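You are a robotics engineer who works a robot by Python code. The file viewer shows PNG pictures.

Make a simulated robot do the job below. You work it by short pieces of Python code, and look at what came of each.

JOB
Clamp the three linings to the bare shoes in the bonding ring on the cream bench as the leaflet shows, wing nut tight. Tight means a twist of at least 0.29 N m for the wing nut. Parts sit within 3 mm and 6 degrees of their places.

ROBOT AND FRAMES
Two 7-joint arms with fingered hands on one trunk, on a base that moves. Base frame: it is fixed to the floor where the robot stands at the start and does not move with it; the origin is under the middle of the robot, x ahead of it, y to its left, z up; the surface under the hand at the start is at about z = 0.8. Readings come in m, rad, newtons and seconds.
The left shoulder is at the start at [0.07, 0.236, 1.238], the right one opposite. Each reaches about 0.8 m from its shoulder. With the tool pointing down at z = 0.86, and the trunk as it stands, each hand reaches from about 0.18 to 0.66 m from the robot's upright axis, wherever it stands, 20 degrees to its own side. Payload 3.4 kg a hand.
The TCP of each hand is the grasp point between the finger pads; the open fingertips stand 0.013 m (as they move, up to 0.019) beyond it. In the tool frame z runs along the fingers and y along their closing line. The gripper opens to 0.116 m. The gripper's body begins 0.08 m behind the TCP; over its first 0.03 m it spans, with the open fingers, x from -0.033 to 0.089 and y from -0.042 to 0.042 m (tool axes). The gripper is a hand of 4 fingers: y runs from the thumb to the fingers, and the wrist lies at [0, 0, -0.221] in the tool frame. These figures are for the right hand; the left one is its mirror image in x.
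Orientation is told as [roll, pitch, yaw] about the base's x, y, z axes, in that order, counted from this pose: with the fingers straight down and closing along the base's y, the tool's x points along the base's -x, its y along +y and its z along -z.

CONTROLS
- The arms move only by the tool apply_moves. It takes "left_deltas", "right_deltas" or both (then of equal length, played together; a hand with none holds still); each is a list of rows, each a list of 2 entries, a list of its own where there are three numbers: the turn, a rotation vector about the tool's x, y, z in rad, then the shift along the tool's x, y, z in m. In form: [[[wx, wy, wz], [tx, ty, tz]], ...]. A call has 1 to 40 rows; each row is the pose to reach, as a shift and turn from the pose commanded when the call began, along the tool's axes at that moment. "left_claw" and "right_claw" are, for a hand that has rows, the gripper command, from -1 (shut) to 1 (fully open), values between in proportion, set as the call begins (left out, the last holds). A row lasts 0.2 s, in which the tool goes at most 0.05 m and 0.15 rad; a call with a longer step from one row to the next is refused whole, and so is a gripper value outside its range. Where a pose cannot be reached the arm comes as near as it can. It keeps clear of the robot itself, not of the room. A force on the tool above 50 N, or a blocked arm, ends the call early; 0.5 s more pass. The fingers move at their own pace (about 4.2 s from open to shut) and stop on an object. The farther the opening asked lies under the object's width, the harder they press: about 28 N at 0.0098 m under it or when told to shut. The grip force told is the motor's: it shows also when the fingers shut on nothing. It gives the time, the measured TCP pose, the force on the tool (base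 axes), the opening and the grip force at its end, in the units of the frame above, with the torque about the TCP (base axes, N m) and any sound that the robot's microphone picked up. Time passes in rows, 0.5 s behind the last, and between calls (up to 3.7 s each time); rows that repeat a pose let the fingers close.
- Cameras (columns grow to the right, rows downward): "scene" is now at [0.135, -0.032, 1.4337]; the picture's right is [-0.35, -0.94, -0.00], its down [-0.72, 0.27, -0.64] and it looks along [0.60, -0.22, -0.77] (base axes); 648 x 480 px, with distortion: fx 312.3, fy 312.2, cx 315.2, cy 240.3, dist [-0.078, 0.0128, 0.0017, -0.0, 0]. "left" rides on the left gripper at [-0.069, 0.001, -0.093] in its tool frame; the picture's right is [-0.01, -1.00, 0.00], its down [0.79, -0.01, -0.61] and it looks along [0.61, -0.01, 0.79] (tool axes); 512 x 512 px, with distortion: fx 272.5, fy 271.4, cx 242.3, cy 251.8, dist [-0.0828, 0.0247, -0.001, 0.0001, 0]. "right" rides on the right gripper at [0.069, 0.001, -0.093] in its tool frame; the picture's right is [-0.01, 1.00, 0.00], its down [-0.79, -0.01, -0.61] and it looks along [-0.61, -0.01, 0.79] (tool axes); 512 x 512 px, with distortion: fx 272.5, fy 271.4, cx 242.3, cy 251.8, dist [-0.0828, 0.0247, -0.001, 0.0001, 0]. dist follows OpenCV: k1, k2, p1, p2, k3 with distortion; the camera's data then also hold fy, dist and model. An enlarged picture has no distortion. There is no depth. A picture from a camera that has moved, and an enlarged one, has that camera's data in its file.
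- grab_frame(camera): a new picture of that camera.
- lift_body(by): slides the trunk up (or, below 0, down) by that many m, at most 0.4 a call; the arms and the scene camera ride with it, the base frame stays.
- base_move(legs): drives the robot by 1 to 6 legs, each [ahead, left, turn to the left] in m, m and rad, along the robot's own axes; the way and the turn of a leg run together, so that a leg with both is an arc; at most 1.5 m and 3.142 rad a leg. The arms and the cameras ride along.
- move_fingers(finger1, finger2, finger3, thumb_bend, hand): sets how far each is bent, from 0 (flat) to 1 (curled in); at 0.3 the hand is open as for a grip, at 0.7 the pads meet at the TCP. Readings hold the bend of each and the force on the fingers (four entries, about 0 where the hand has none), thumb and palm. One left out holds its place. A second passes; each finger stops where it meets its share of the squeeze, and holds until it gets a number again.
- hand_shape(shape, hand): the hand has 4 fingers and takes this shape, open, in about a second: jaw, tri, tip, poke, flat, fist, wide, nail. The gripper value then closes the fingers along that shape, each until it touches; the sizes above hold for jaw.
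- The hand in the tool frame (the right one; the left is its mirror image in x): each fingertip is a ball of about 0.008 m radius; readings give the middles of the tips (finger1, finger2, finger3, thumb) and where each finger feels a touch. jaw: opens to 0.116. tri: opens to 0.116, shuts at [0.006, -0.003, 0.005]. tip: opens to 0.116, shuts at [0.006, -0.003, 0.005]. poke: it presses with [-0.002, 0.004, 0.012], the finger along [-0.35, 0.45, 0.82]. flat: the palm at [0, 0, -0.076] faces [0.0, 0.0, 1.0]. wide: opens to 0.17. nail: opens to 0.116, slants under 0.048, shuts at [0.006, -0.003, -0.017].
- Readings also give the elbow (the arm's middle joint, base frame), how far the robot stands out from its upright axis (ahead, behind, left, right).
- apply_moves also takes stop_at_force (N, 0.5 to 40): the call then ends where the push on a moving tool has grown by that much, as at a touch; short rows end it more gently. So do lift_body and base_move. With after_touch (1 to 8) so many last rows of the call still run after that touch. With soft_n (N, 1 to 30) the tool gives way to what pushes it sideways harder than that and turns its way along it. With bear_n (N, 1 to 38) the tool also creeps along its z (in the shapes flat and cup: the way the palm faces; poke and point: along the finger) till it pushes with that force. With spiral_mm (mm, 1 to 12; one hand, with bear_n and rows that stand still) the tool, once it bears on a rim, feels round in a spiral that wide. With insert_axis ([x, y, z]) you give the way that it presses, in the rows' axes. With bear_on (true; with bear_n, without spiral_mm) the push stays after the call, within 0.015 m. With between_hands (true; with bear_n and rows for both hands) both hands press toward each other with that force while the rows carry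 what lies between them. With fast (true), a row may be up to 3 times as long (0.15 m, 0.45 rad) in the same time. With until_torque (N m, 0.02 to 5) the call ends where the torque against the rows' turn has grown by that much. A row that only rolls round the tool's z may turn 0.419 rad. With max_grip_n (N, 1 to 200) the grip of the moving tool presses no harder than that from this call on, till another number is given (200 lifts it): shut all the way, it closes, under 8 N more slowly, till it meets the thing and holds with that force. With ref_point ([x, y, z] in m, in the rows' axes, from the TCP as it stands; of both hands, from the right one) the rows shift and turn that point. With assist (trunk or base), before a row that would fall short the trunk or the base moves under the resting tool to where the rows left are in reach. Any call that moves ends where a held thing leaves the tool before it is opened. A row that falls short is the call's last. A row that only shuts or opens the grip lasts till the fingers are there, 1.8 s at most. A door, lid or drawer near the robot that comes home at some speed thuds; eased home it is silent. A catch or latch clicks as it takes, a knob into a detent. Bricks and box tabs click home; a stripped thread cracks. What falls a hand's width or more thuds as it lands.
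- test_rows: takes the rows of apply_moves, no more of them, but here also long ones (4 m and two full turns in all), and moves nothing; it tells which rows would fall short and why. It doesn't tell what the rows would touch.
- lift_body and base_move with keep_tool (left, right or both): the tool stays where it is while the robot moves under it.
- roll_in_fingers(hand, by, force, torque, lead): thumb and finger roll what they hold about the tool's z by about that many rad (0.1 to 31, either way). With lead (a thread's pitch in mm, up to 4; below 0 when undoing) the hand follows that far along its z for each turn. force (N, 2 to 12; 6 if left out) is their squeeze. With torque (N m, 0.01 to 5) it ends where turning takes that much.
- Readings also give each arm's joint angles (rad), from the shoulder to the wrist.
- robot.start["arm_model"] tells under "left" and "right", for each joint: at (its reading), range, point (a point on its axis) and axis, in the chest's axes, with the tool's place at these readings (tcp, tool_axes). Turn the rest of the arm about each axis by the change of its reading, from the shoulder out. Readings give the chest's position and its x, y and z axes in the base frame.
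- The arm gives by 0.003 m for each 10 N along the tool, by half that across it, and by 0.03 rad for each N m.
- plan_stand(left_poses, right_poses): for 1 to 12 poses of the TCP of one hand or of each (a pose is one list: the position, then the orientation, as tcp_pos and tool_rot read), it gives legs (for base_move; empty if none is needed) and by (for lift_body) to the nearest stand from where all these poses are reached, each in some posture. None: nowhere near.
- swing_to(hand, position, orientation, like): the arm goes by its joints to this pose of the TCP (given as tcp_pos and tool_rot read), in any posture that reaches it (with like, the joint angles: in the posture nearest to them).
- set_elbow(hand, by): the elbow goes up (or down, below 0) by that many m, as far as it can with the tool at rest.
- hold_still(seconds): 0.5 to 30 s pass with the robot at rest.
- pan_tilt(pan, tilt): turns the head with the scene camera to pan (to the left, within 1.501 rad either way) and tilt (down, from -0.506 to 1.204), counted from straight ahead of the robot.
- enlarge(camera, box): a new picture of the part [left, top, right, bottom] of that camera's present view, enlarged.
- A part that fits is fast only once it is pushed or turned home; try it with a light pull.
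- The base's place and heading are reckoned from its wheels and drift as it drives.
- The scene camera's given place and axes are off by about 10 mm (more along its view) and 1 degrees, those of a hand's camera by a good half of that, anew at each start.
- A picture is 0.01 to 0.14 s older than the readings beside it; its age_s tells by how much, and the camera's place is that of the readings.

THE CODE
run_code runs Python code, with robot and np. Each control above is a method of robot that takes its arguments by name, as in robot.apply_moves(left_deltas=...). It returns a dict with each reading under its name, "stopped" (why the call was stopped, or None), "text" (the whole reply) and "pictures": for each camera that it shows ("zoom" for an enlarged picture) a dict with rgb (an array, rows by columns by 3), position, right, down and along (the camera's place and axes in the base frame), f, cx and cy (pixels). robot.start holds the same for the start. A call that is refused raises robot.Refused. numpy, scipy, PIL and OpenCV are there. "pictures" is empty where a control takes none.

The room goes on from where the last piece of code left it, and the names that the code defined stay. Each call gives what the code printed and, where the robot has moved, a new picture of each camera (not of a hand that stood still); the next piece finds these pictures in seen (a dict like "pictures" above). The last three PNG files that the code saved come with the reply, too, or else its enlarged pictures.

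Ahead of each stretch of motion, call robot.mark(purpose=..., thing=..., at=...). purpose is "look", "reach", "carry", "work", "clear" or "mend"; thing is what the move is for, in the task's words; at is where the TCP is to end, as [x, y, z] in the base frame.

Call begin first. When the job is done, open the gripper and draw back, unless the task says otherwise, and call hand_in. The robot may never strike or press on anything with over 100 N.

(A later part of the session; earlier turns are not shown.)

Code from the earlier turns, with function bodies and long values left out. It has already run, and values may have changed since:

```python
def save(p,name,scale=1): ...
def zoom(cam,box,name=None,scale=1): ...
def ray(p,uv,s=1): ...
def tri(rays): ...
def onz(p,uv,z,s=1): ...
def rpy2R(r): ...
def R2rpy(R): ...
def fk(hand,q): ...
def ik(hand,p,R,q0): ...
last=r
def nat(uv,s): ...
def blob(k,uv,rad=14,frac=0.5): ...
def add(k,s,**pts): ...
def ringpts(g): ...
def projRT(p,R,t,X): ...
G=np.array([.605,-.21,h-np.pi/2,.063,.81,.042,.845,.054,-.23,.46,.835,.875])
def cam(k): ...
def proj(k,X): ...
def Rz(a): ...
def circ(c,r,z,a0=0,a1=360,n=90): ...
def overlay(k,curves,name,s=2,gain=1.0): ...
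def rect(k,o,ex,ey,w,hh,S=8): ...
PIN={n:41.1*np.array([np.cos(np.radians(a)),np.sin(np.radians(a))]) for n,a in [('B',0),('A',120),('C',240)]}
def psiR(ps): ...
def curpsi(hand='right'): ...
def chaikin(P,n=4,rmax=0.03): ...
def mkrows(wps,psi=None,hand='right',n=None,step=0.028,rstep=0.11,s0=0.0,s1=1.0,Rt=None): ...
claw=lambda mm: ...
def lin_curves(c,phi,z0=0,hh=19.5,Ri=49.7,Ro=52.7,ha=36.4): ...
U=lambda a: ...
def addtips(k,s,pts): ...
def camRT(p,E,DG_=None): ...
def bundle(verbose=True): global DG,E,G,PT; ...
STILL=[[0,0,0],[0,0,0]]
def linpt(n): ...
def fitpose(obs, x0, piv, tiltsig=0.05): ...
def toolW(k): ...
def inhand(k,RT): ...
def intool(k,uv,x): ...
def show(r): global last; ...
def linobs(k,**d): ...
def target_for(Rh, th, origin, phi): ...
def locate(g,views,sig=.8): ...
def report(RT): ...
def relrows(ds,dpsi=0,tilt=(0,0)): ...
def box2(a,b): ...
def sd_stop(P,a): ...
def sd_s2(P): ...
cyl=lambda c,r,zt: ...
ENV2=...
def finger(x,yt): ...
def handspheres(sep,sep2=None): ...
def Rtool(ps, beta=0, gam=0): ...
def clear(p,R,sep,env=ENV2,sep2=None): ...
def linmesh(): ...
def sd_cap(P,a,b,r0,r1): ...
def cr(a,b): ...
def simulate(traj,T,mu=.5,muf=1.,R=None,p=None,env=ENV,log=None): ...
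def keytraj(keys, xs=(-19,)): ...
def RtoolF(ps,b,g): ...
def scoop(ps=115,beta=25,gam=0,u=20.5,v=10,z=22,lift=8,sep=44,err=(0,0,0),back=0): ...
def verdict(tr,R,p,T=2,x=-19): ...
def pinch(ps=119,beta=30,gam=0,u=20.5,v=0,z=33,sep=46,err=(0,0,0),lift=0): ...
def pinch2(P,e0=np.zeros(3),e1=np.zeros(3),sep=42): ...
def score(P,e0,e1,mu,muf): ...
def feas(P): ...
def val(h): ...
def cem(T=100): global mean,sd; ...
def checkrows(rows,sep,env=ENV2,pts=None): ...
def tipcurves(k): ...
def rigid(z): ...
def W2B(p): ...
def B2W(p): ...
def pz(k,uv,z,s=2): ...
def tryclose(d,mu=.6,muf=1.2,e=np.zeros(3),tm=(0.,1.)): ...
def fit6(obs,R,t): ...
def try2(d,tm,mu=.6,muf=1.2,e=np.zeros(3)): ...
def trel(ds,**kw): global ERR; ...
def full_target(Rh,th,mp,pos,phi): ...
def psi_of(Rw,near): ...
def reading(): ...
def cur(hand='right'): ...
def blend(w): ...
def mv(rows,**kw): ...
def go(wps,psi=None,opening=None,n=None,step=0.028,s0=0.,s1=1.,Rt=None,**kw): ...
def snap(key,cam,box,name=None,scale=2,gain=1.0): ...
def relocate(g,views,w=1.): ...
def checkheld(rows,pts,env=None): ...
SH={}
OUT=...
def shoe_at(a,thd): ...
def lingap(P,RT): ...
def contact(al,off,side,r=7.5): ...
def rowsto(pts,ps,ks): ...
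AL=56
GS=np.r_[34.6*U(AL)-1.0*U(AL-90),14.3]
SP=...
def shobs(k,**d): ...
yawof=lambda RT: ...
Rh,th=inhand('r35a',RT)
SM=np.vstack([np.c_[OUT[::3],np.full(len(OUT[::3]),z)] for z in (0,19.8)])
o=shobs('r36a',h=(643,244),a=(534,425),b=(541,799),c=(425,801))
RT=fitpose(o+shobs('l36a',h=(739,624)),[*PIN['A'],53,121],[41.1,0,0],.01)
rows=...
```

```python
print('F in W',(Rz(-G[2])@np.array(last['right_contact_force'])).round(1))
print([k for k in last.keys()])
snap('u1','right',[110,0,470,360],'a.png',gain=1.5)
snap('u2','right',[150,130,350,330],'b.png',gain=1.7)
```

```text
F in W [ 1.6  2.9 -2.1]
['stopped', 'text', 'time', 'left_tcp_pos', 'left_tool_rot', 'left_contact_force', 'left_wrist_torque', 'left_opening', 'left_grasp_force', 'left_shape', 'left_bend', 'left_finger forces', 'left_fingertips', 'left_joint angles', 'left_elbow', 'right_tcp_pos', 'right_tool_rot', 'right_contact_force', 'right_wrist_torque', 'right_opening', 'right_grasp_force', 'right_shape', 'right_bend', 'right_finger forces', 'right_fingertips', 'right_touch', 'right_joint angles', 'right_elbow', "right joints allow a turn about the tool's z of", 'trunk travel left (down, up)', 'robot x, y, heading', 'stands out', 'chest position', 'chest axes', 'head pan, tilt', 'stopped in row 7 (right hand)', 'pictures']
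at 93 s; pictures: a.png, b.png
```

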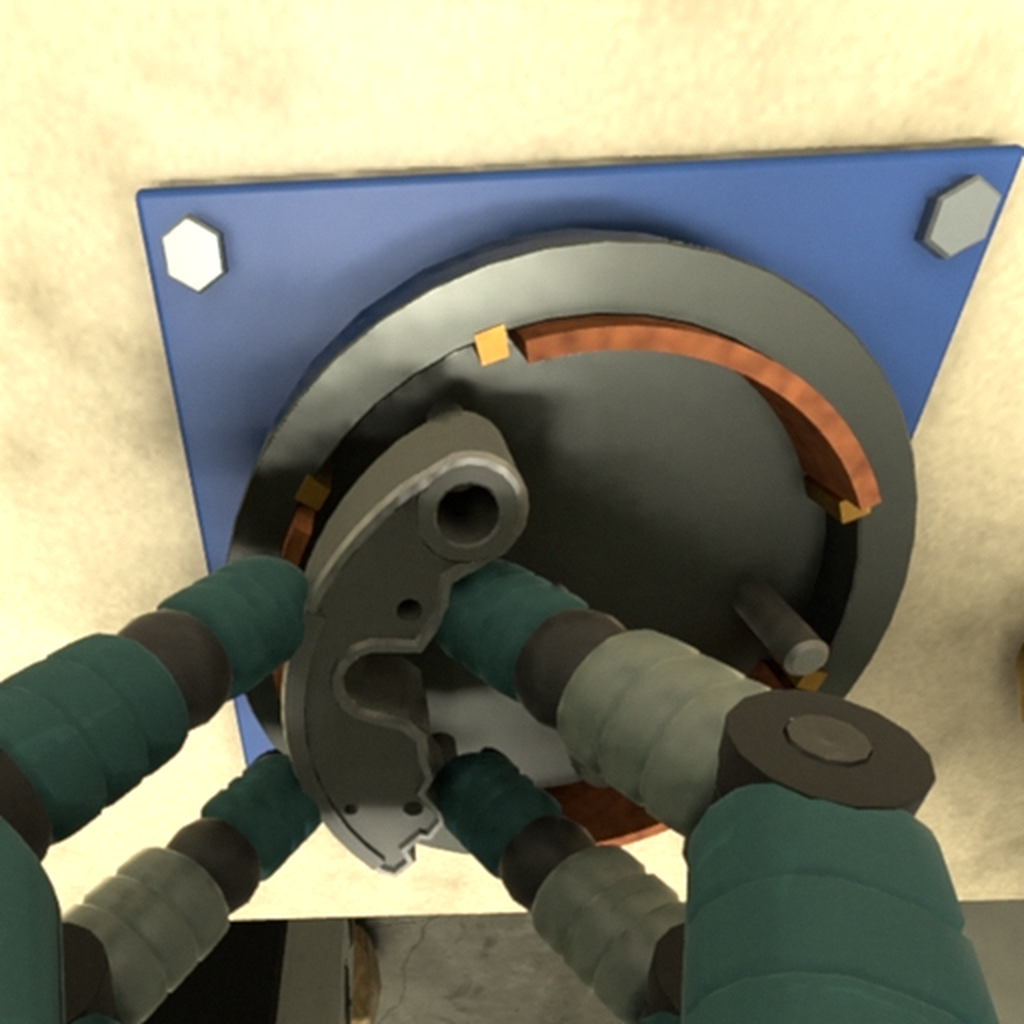

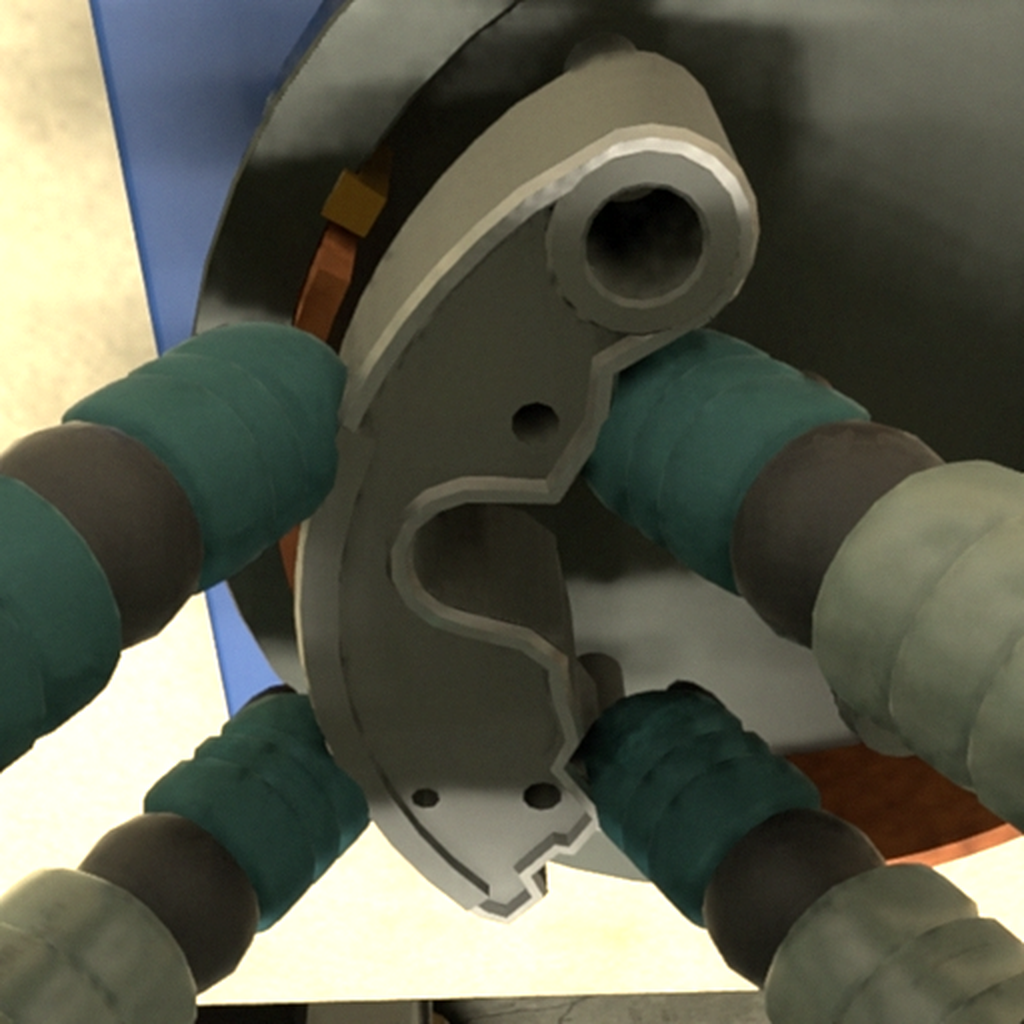

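```python
add('u1',2,bBL=(192,254),bBR=(962,217),s3=(492,344),s4=(313,492),pB=(806,657))
relocate('u',['u1','u2'])
RT=fitpose(shobs('u2',h=(644,242),a=(535,423),b=(542,796),c=(426,798))+shobs('t2',h=(724,551))+shobs('t3',b=(698,551),c=(621,577)),[-20.5,35.6,42,121],[41.1,0,0])
RT=fitpose(shobs('u2',h=(644,242),a=(535,423),b=(542,796),c=(426,798)),[-20.5,35.6,42,121],[41.1,0,0])
print(inhand('u2',RT))
```

```text
u [ 0.4  0.1 -0.7 -0.   0.   0.3] res [ 0.3 -0.2 -0.4 -0.4  0.1 -0.2  0.   0.3 -0.1  0.6]
EST [-34.1   0.   62.4]
fit piv [-20.7  35.2  42.9] yaw 121.3 tilt deg [ 0.4 -0.5] rms px 1.35 origin [ 0.7  0.1 42.8]
fit piv [-20.8  35.1  42.7] yaw 121.2 tilt deg [0.2 0. ] rms px 0.31 origin [ 0.5 -0.  42.6]
(array([[ 0.8392, -0.5438, -0.0039],
       [-0.5438, -0.8392,  0.0013],
       [-0.004 ,  0.001 , -1.    ]]), array([ 1.0363, 34.5151, 19.7373]))
at 93 s; pictures: none, as the robot has not moved
```

```python
mv(relrows([[.4,.75,-1.2],[.45,.85,-3.2],[.45,.85,-5.4]]),stop_at_force=6)
print('F in W',(Rz(-G[2])@np.array(last['right_contact_force'])).round(1))
snap('t1','right',[150,130,350,330],'a.png',gain=1.5)
snap('t2','left',[170,318,280,428],'b.png',gain=1.5)
snap('t3','scene',[295,282,365,346],'c.png',gain=1.3)
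```

```text
stopped: None | t 94.1 | tcpW [-33.5  -0.   57.2] rot [0.003, 0.001] psi 178.1
contact_force: [1.5, -2.5, 0.1] | wrist_torque: [-0.05, -0.04, -0.01] | opening: 0.018 | grasp_force: 9.8 | bend: [0.65, 0.63, 0.64, 0.64] | finger forces: [9.9, 9.8, 7.2, 0.0, 10.5, 0.0] | fingertips: [[0.019, 0.0161, 0.0034], [-0.0196, 0.0176, 0.0055], [-0.0192, -0.0156, 0.0029], [0.0192, -0.0167, 0.0037]] | touch: [[0.0225, 0.0127, 0.0039], [-0.0204, 0.013, 0.0048], [-0.0159, -0.0115, 0.0037], [0.0167, -0.0108, 0.0042]] | joint angles: [0.852, 0.815, -1.276, 1.963, -2.112, 1.524, -0.433]
EST [-33.6   0.9  57. ] reading-cmd [ 0.2 -0.9  0.3]
F in W [1.8 2.3 0.1]
at 94 s; pictures: scene, right, a.png, b.png, c.png
```

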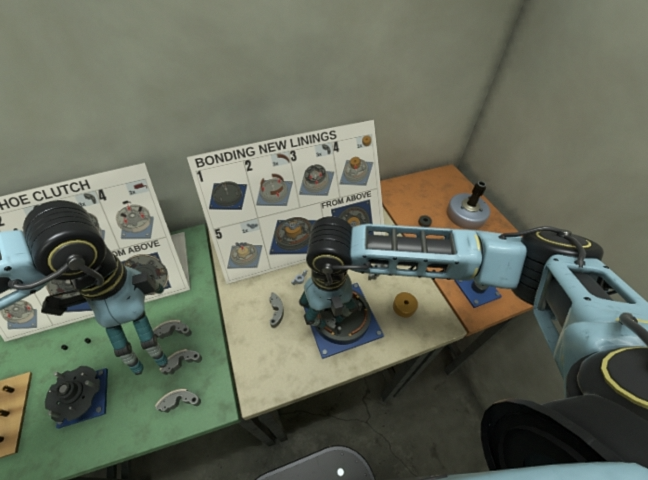

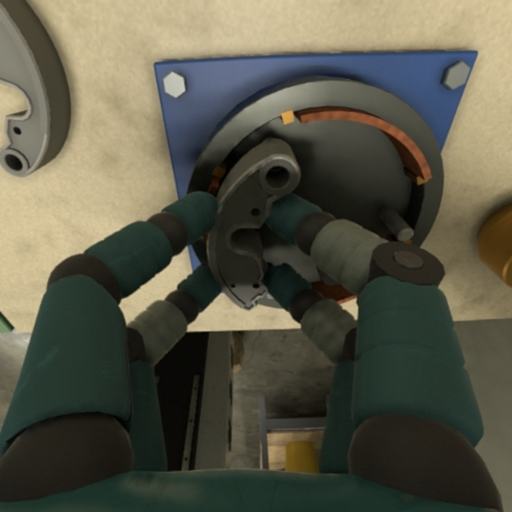

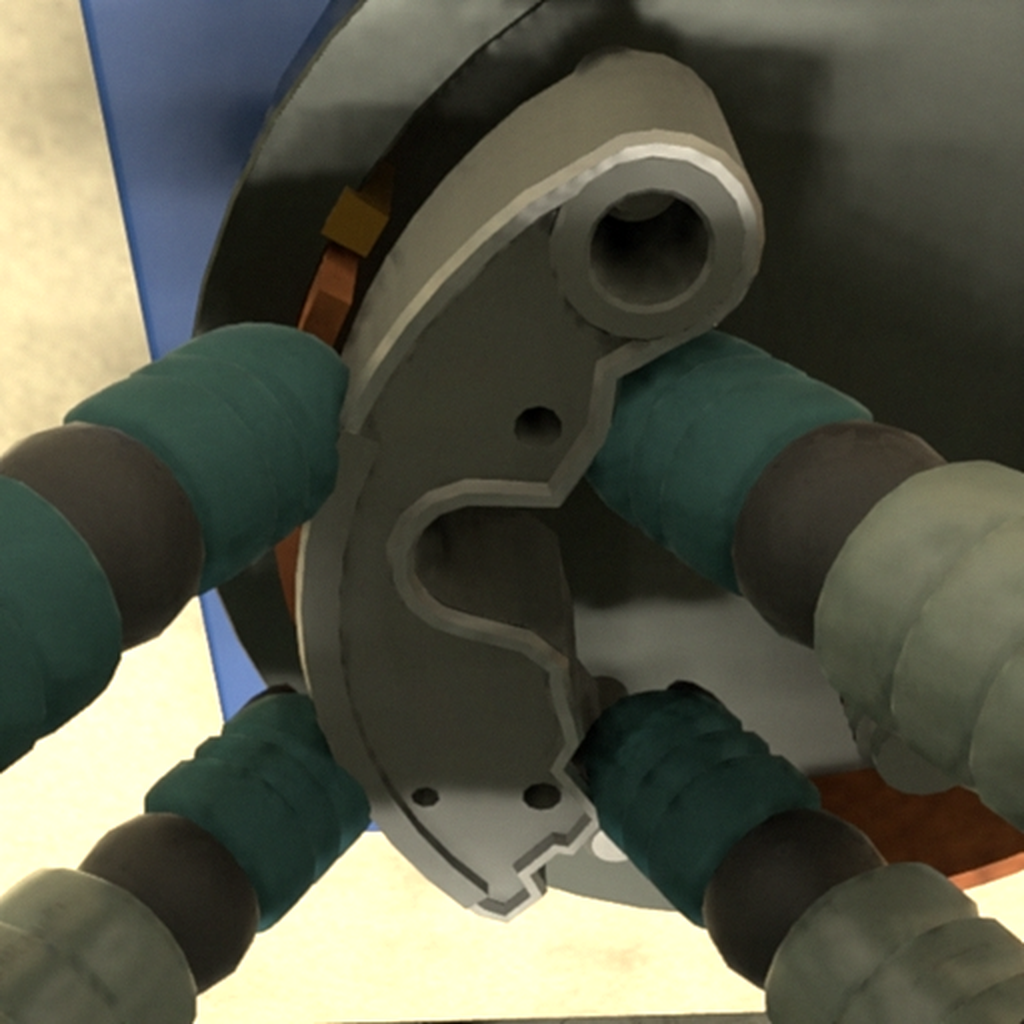

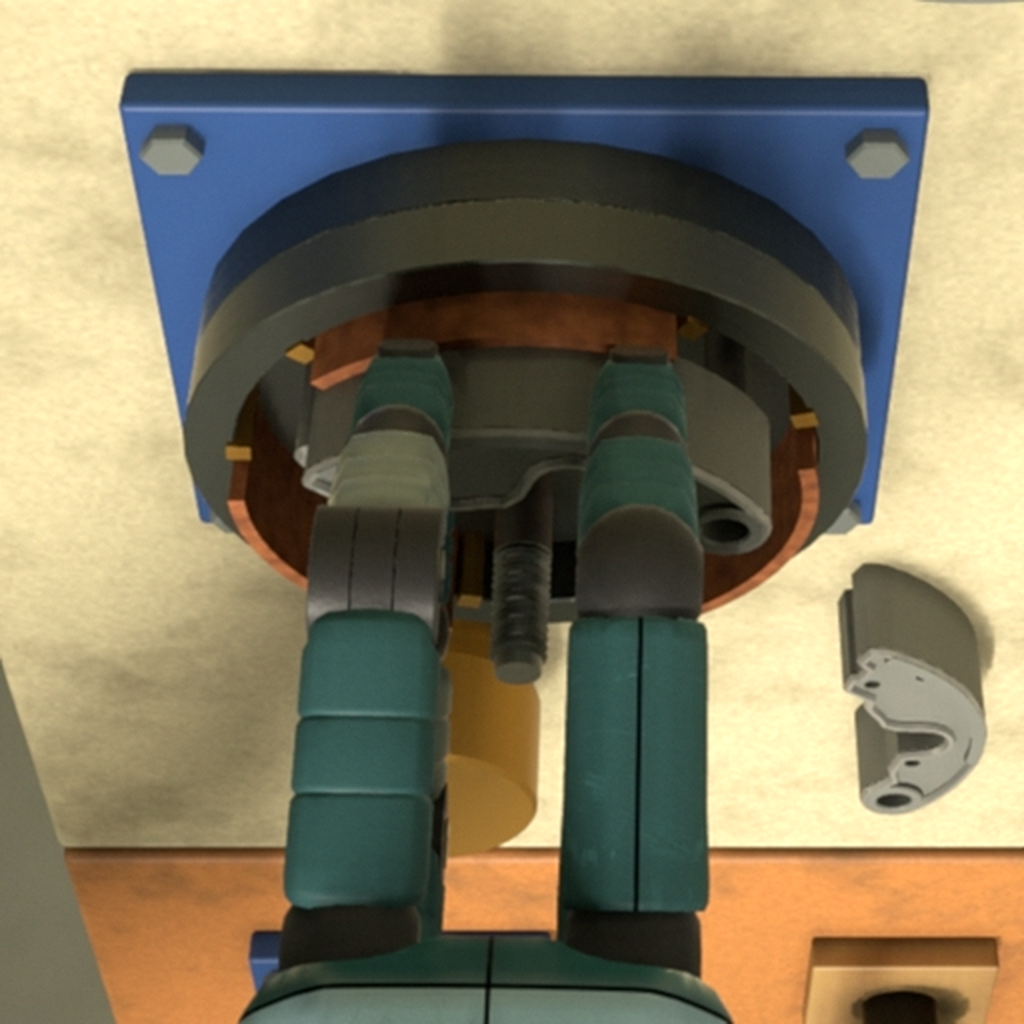

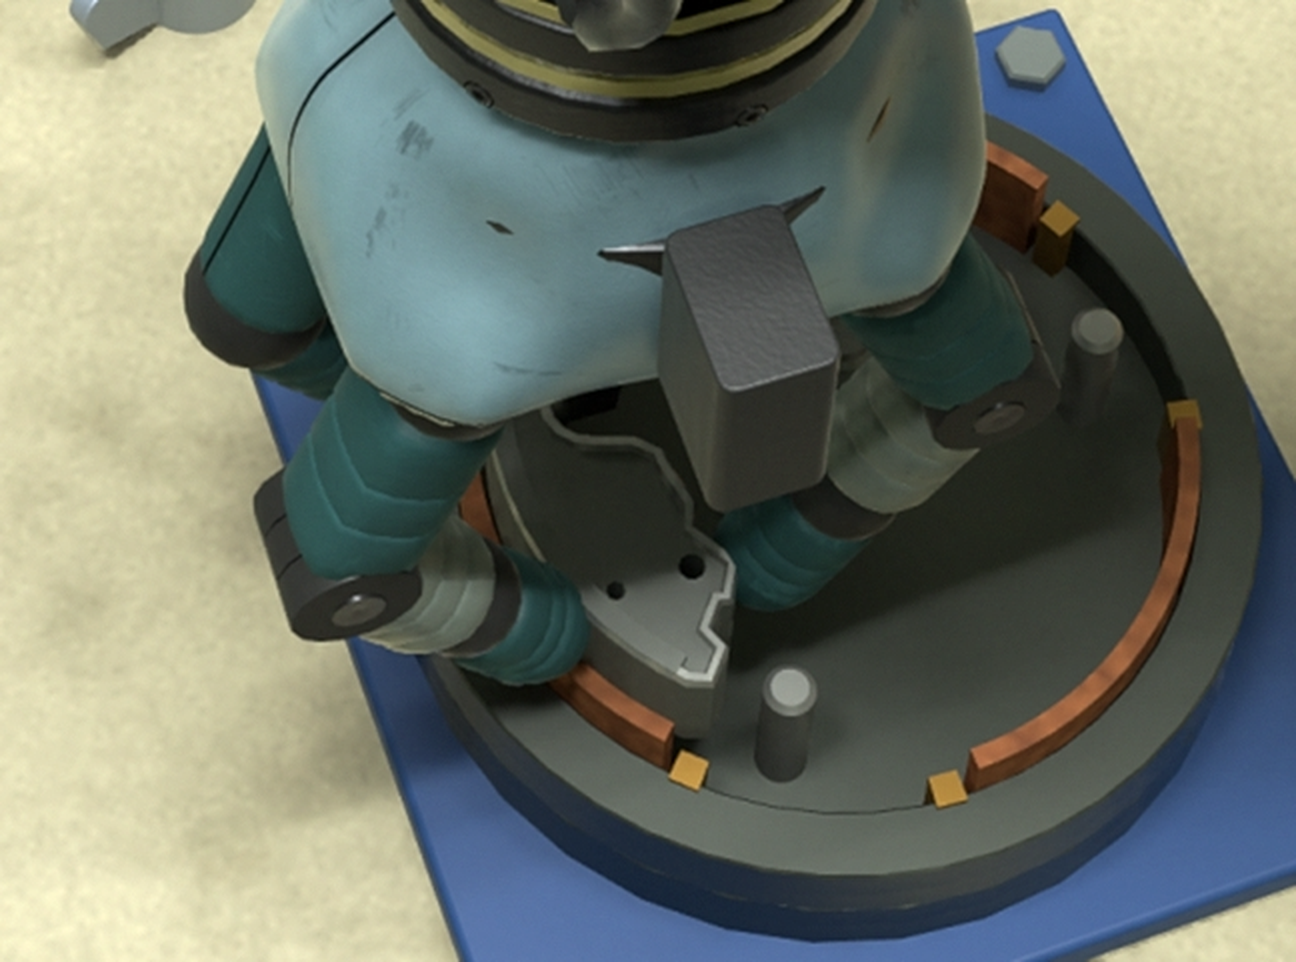

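```python
robot.mark(purpose='clear',thing='first shoe',at=W2B([-33.3,1.3,57]).tolist())
mv(relrows([[.3,.4,0],[.3,.4,0]]),right_claw=claw(27))
print('F in W',(Rz(-G[2])@np.array(last['right_contact_force'])).round(1))
snap('t1','right',[150,90,390,330],'a.png',gain=1.5)
snap('t2','left',[170,318,280,428],'b.png',gain=1.5)
snap('t3','scene',[295,282,365,346],'c.png',gain=1.3)
```

```text
stopped: None | t 95.3 | tcpW [-34.    0.1  57.6] rot [0.001, -0.001] psi 178.3
contact_force: [-0.2, -0.4, -0.2] | wrist_torque: [0.02, -0.02, 0.02] | opening: 0.0274 | grasp_force: 0.1 | bend: [0.61, 0.6, 0.61, 0.6] | finger forces: [0.0, 0.1, 0.0, 0.1, 0.0, 0.0] | fingertips: [[0.0189, 0.0217, 0.0047], [-0.0196, 0.0219, 0.0049], [-0.0193, -0.0202, 0.004], [0.0189, -0.0208, 0.004]] | joint angles: [0.853, 0.815, -1.274, 1.96, -2.107, 1.522, -0.436]
EST [-33.3   1.3  57. ] reading-cmd [-0.6 -1.2  0.7]
F in W [ 0.4 -0.  -0.2]
at 95 s; pictures: scene, right, a.png, b.png, c.png
```

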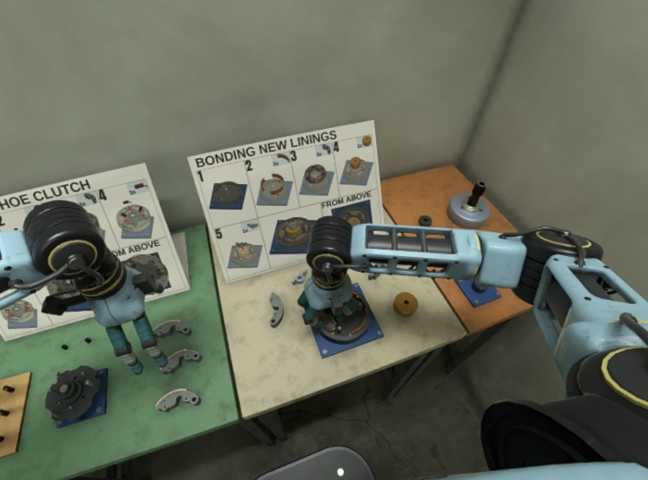

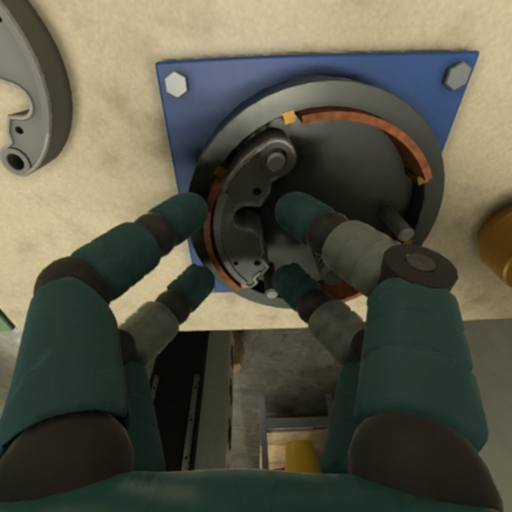

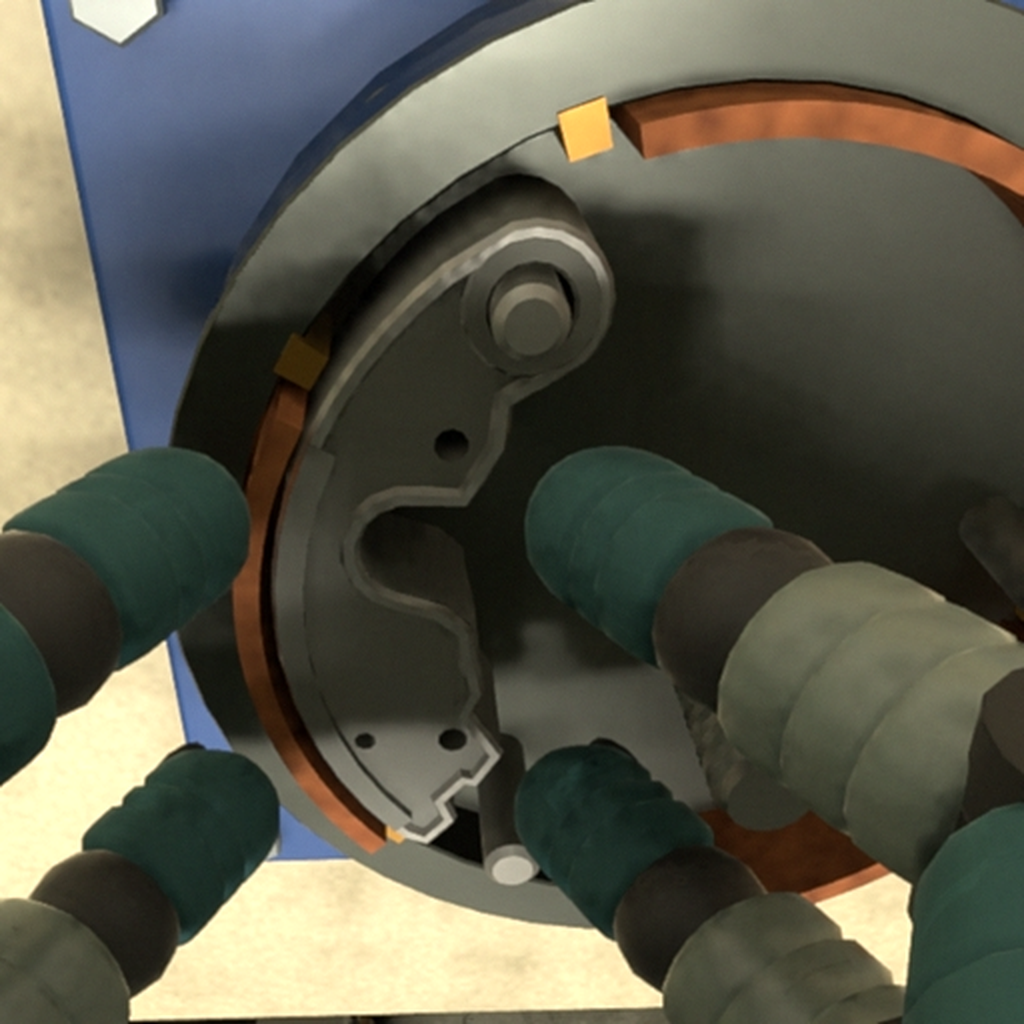

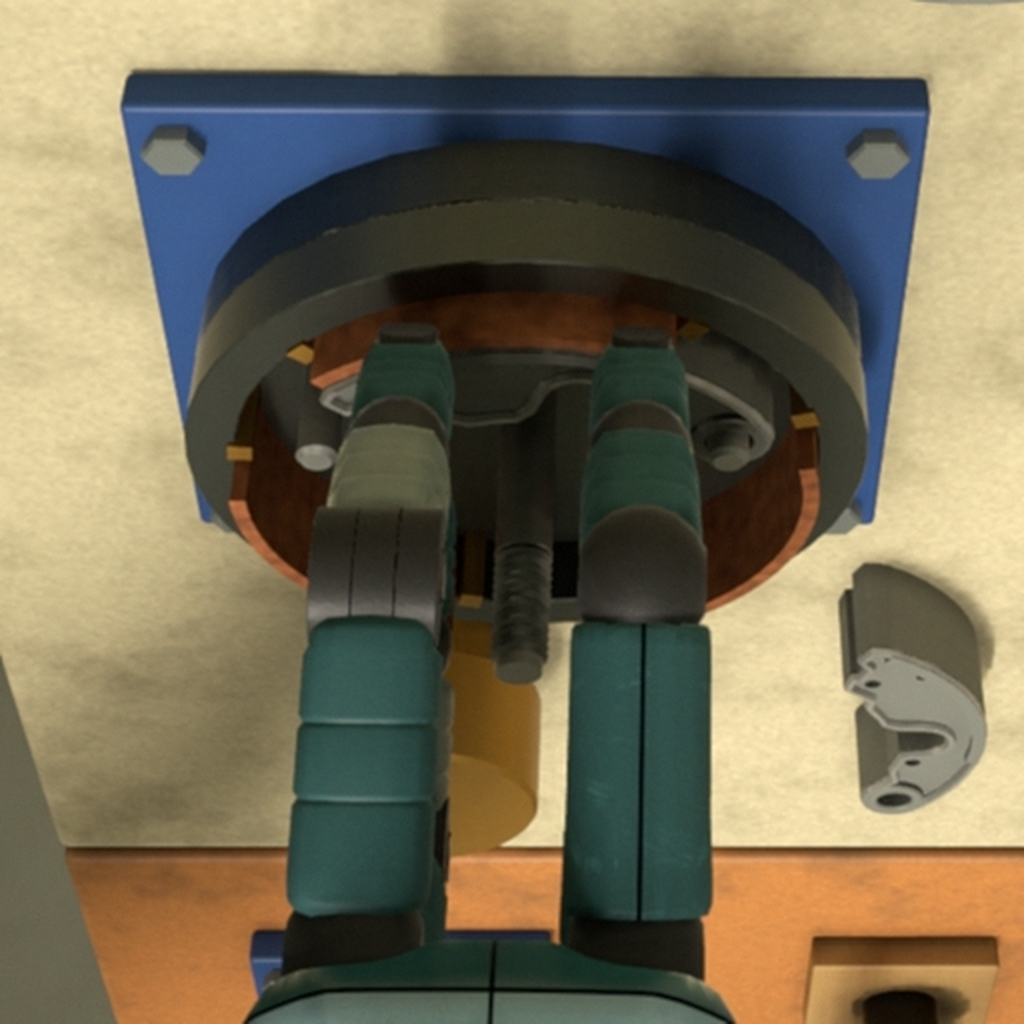

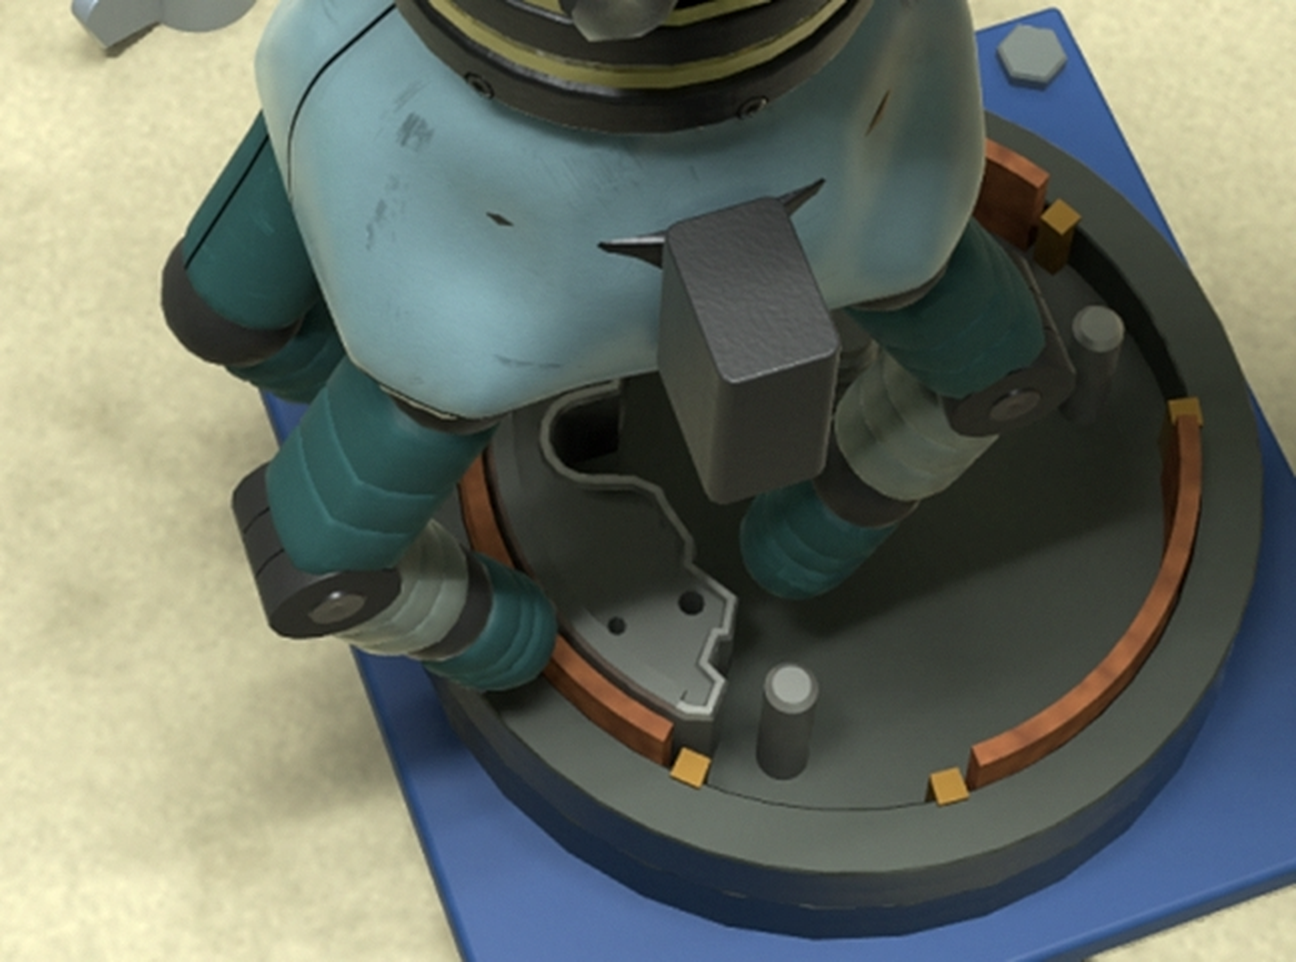

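```python
add('t1',2,s3=(585,128),s4=(301,362),pA=(531,326),pC=(511,868))
relocate('u2',['t1'])
RS1=fitpose(shobs('t1',a=(451,444),b=(452,739),c=(365,740)),[-20.5,35.6,22,121],[41.1,0,0],.01)
RS1=fitpose(shobs('t1',a=(451,444),b=(452,739),c=(365,740))+shobs('t3',b=(691,602),c=(616,625)),[-20.5,35.6,22,121],[41.1,0,0],.02)
O1=(np.c_[OUT,np.zeros(len(OUT))]@RS1[0].T+RS1[1])[:,:2]
for sw in (0,1.3,2.6,5):
    O2=shoe_at(240,sw);print(sw,np.linalg.norm(O1[:,None]-O2[None],axis=2).min())
print(np.linalg.norm(O1-PIN['C'],axis=1).min())
for i in (2,3): print(SH[i][1],SH[i][2],SH[i][0]@GS+SH[i][1])
print(last["right joints allow a turn about the tool's z of"])
```

```text
u2 [ 1.4 -2.2  1.6 -0.6  1.8  0.6] res [ 0.3  0.  -0.7  0.7  0.2 -0.3  0.  -0.4]
EST [-34.8   0.   57.6]
fit piv [-20.   35.8  21.9] yaw 120.6 tilt deg [-0.1 -0. ] rms px 0.13 origin [ 0.9  0.5 21.9]
fit piv [-20.   35.9  21.9] yaw 120.7 tilt deg [-0.1  0. ] rms px 0.15 origin [ 0.9  0.5 21.9]
0 1.9039331203424048
1.3 1.8920811267255924
2.6 1.8978199513813123
5 1.907903988440346
9.232053948646785
[-163.0165   71.4408    2.3   ] -62.52556949581126 [-128.527    68.5021   16.6   ]
[142.9937  50.3316   2.3   ] 48.34595080173305 [133.4518  83.6049  16.6   ]
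[4.014, -2.618]
at 95 s; pictures: none, as the robot has not moved
```

```python
gp=SH[2][0]@GS+SH[2][1];ps=SH[2][2]+AL+180
wps=[[-38,0,80],[-70,25,92],[gp[0]+6,gp[1]-5,80],[gp[0],gp[1],50]]
rows=mkrows(wps,ps);print(len(rows),checkrows(rows,36+16))
robot.mark(purpose='reach',thing='second shoe',at=W2B(gp+[0,0,5]).tolist())
c=checkrows(rows,36+16)
if all(v>2 for v in c.values()):
    mv(rows,right_claw=claw(36))
    snap('v1','right',[150,80,370,300],'a.png',gain=1.3)
    snap('v2','left',[170,250,330,410],'b.png',gain=1.2)
    snap('v3','scene',[250,270,320,340],'c.png',gain=1.2)
```

```text
7 {'stud': 5.8}
stopped: None | t 97.2 | tcpW [-129.6   68.    49.6] rot [0.007, -0.001] psi 173.6
contact_force: [0.1, 0.5, 0.4] | wrist_torque: [0.02, -0.01, 0.0] | opening: 0.0364 | grasp_force: 0.1 | bend: [0.58, 0.58, 0.58, 0.57] | finger forces: [0.0, 0.0, 0.0, 0.1, 0.2, 0.1] | fingertips: [[0.0192, 0.0255, 0.0047], [-0.0182, 0.0258, 0.0047], [-0.019, -0.0263, 0.0048], [0.0191, -0.0257, 0.0041]] | joint angles: [0.965, 0.394, -1.304, 1.504, -2.126, 1.548, -0.398]
EST [-128.9   68.4   49.9] reading-cmd [-1.1 -0.5 -0.4]
at 97 s; pictures: scene, right, a.png, b.png, c.png
```

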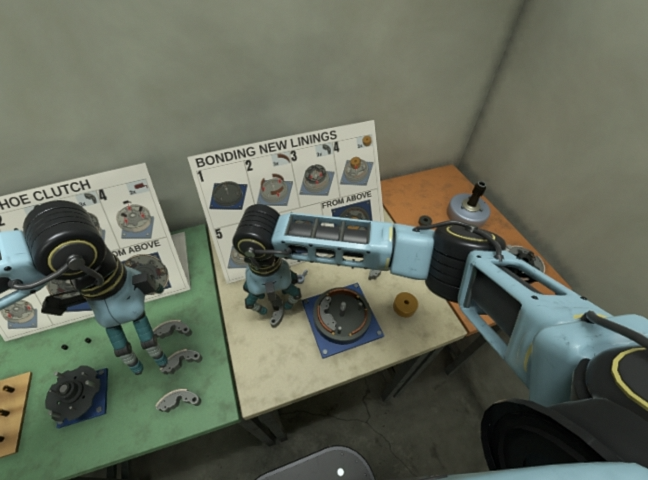

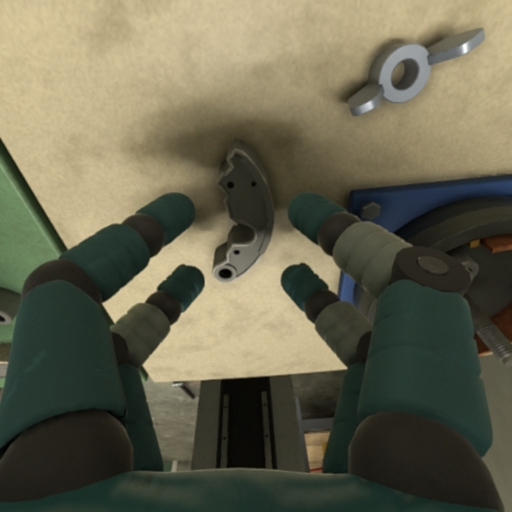

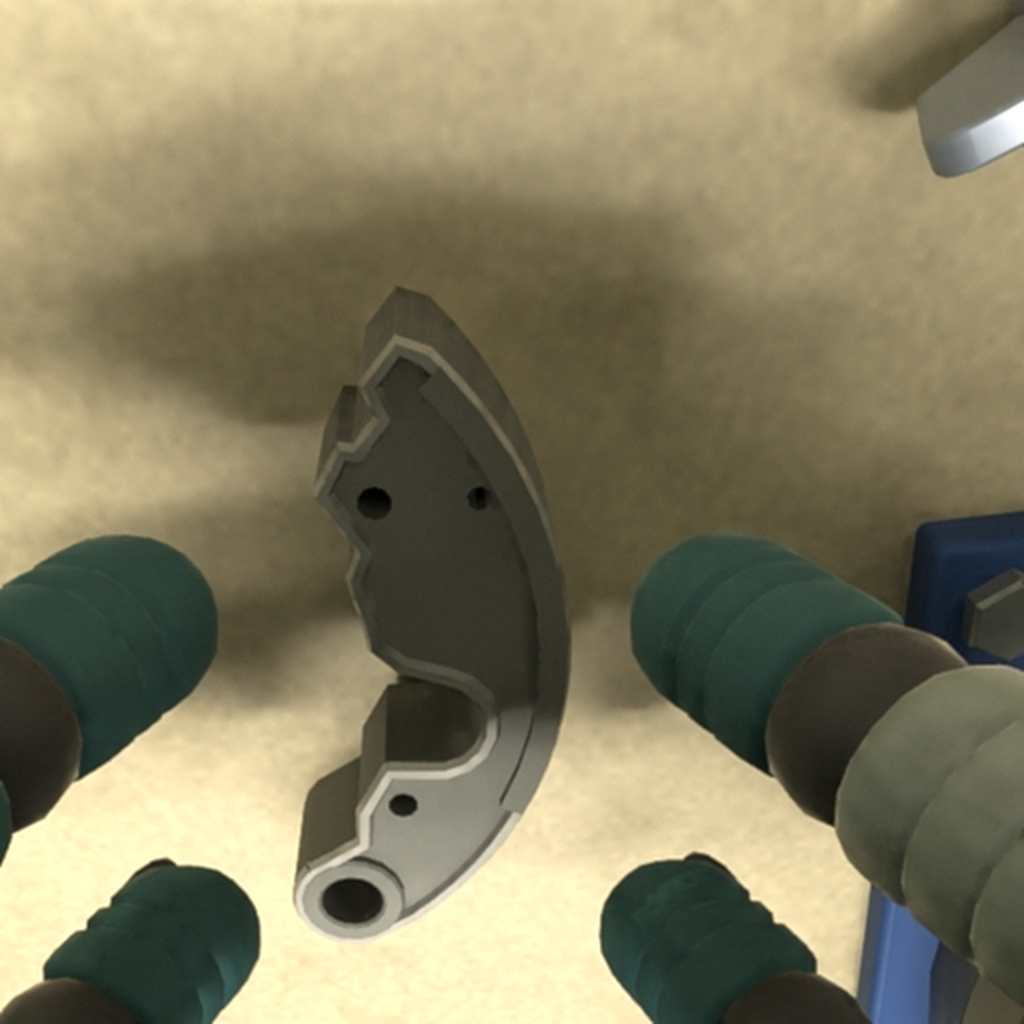

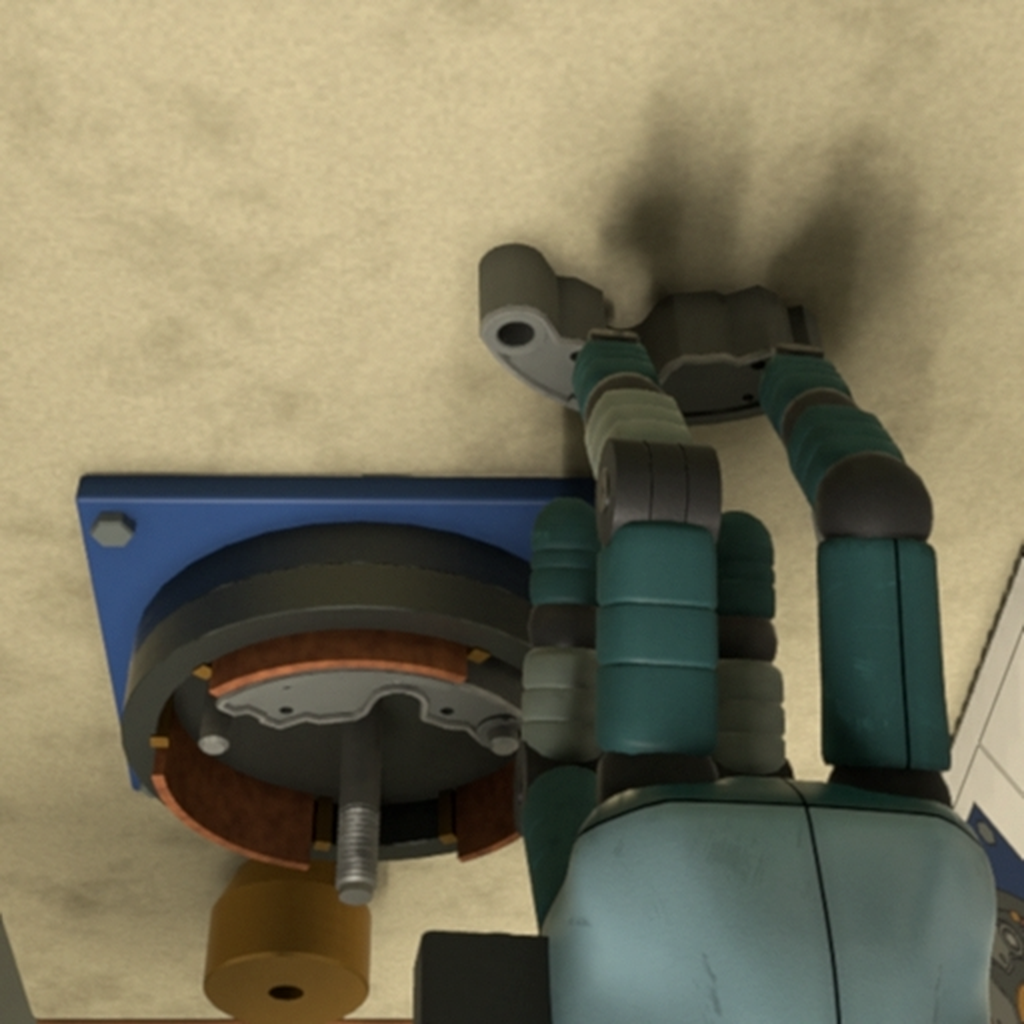

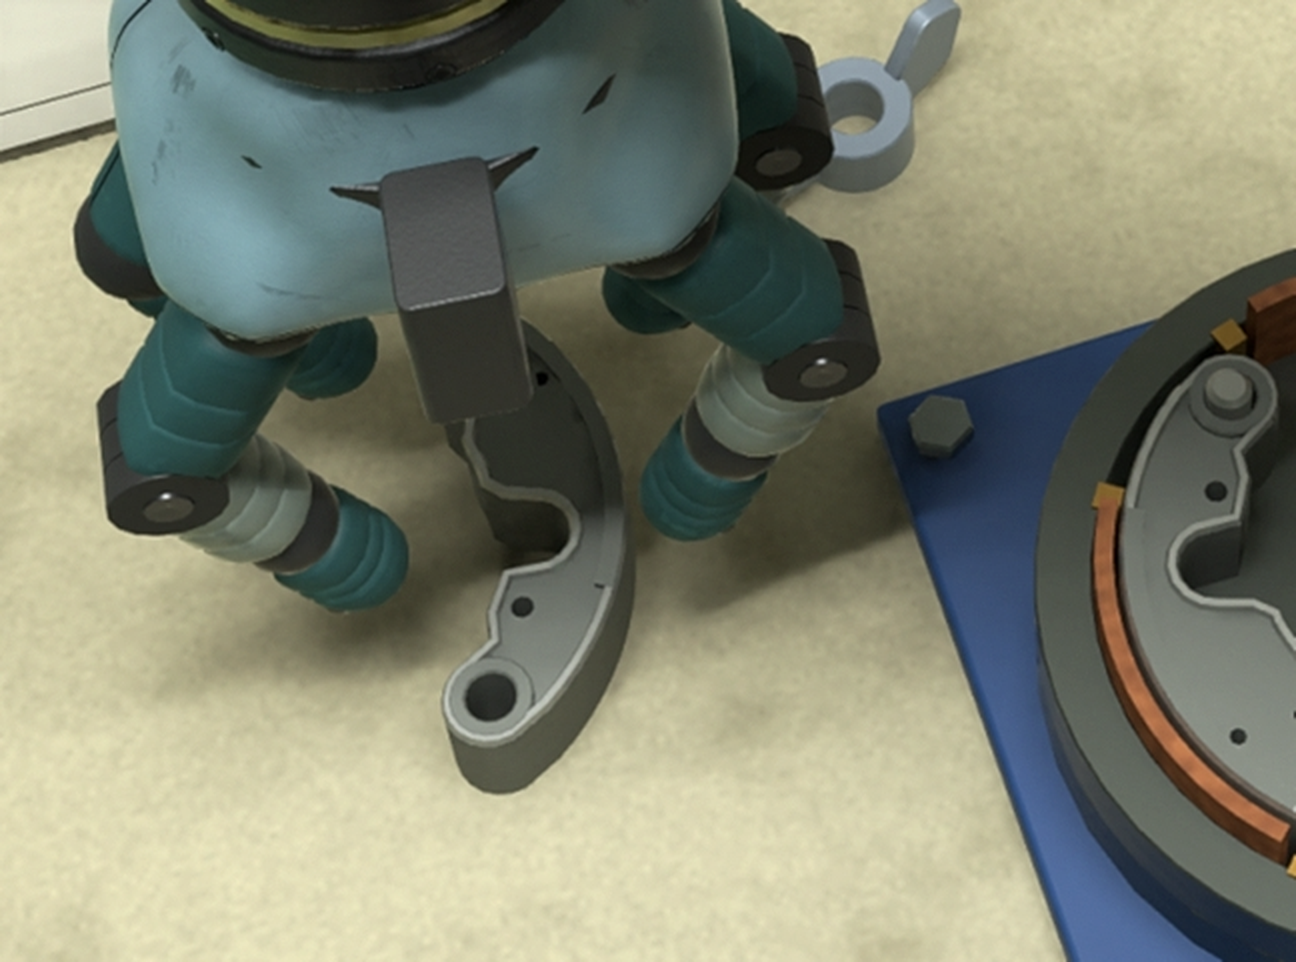

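```python
RT=fitpose(shobs('v1',h=(352,901),a=(403,804),b=(374,503),c=(479,498)),np.r_[gp,SH[2][2]],GS,.01)
gp2=RT[0]@GS+RT[1];print(gp,gp2,yawof(RT))
```

```text
fit piv [-127.4   68.6   15.9] yaw -62.5 tilt deg [-0.1  0.1] rms px 0.21 origin [-161.9   71.5    1.7]
[-128.527    68.5021   16.6   ] [-127.4287   68.6224   15.9136] -62.5397266880131
at 97 s; pictures: none, as the robot has not moved
```

```python
tg=gp2+[0,0,5.2]
robot.mark(purpose='reach',thing='second shoe',at=W2B(tg).tolist())
go([[tg[0],tg[1],38],tg],yawof(RT)+AL+180,n=3)
mv(STILL*2 if isinstance(STILL[0][0],list) else [STILL]*2,right_claw=-1,max_grip_n=10)
snap('w1','right',[150,130,350,330],'a.png',gain=1.5)
```

```text
stopped: None | t 98.3 | tcpW [-126.8   69.6   20.9] rot [-0.002, -0.002] psi 173.6
contact_force: [-0.2, -0.4, 0.4] | wrist_torque: [0.0, -0.01, -0.02] | opening: 0.0364 | grasp_force: 0.1 | bend: [0.58, 0.58, 0.58, 0.57] | finger forces: [0.0, 0.0, 0.0, 0.0, 0.1, 0.0] | fingertips: [[0.0192, 0.0255, 0.0047], [-0.0182, 0.0258, 0.0047], [-0.019, -0.0263, 0.0048], [0.0191, -0.0257, 0.0041]] | joint angles: [0.934, 0.384, -1.326, 1.442, -2.15, 1.475, -0.428]
EST [-127.4   68.6   21.1] reading-cmd [ 0.6  1.  -0.2]
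stopped: None | t 100.0 | tcpW [-126.8   69.7   20.6] rot [-0.002, -0.002] psi 173.6
contact_force: [1.4, 0.1, -0.1] | mean force: [-0.09, -0.02, 0.09] | wrist_torque: [0.01, 0.01, 0.02] | opening: 0.021 | grasp_force: 7.1 | bend: [0.65, 0.64, 0.65, 0.62] | finger forces: [5.2, 7.0, 5.1, 0.0, 6.8, 0.1] | fingertips: [[0.0191, 0.015, 0.0041], [-0.0192, 0.0176, 0.0052], [-0.0187, -0.0147, 0.0044], [0.0187, -0.0186, 0.0035]] | touch: [[0.016, 0.0103, 0.0039], [-0.0164, 0.0114, 0.0054], [-0.0211, -0.0098, 0.0049], [0.0181, -0.0129, 0.0032]] | joint angles: [0.932, 0.384, -1.326, 1.442, -2.152, 1.475, -0.428]
EST [-127.4   68.6   21.1] reading-cmd [ 0.6  1.1 -0.5]
at 100 s; pictures: scene, right, a.png
```

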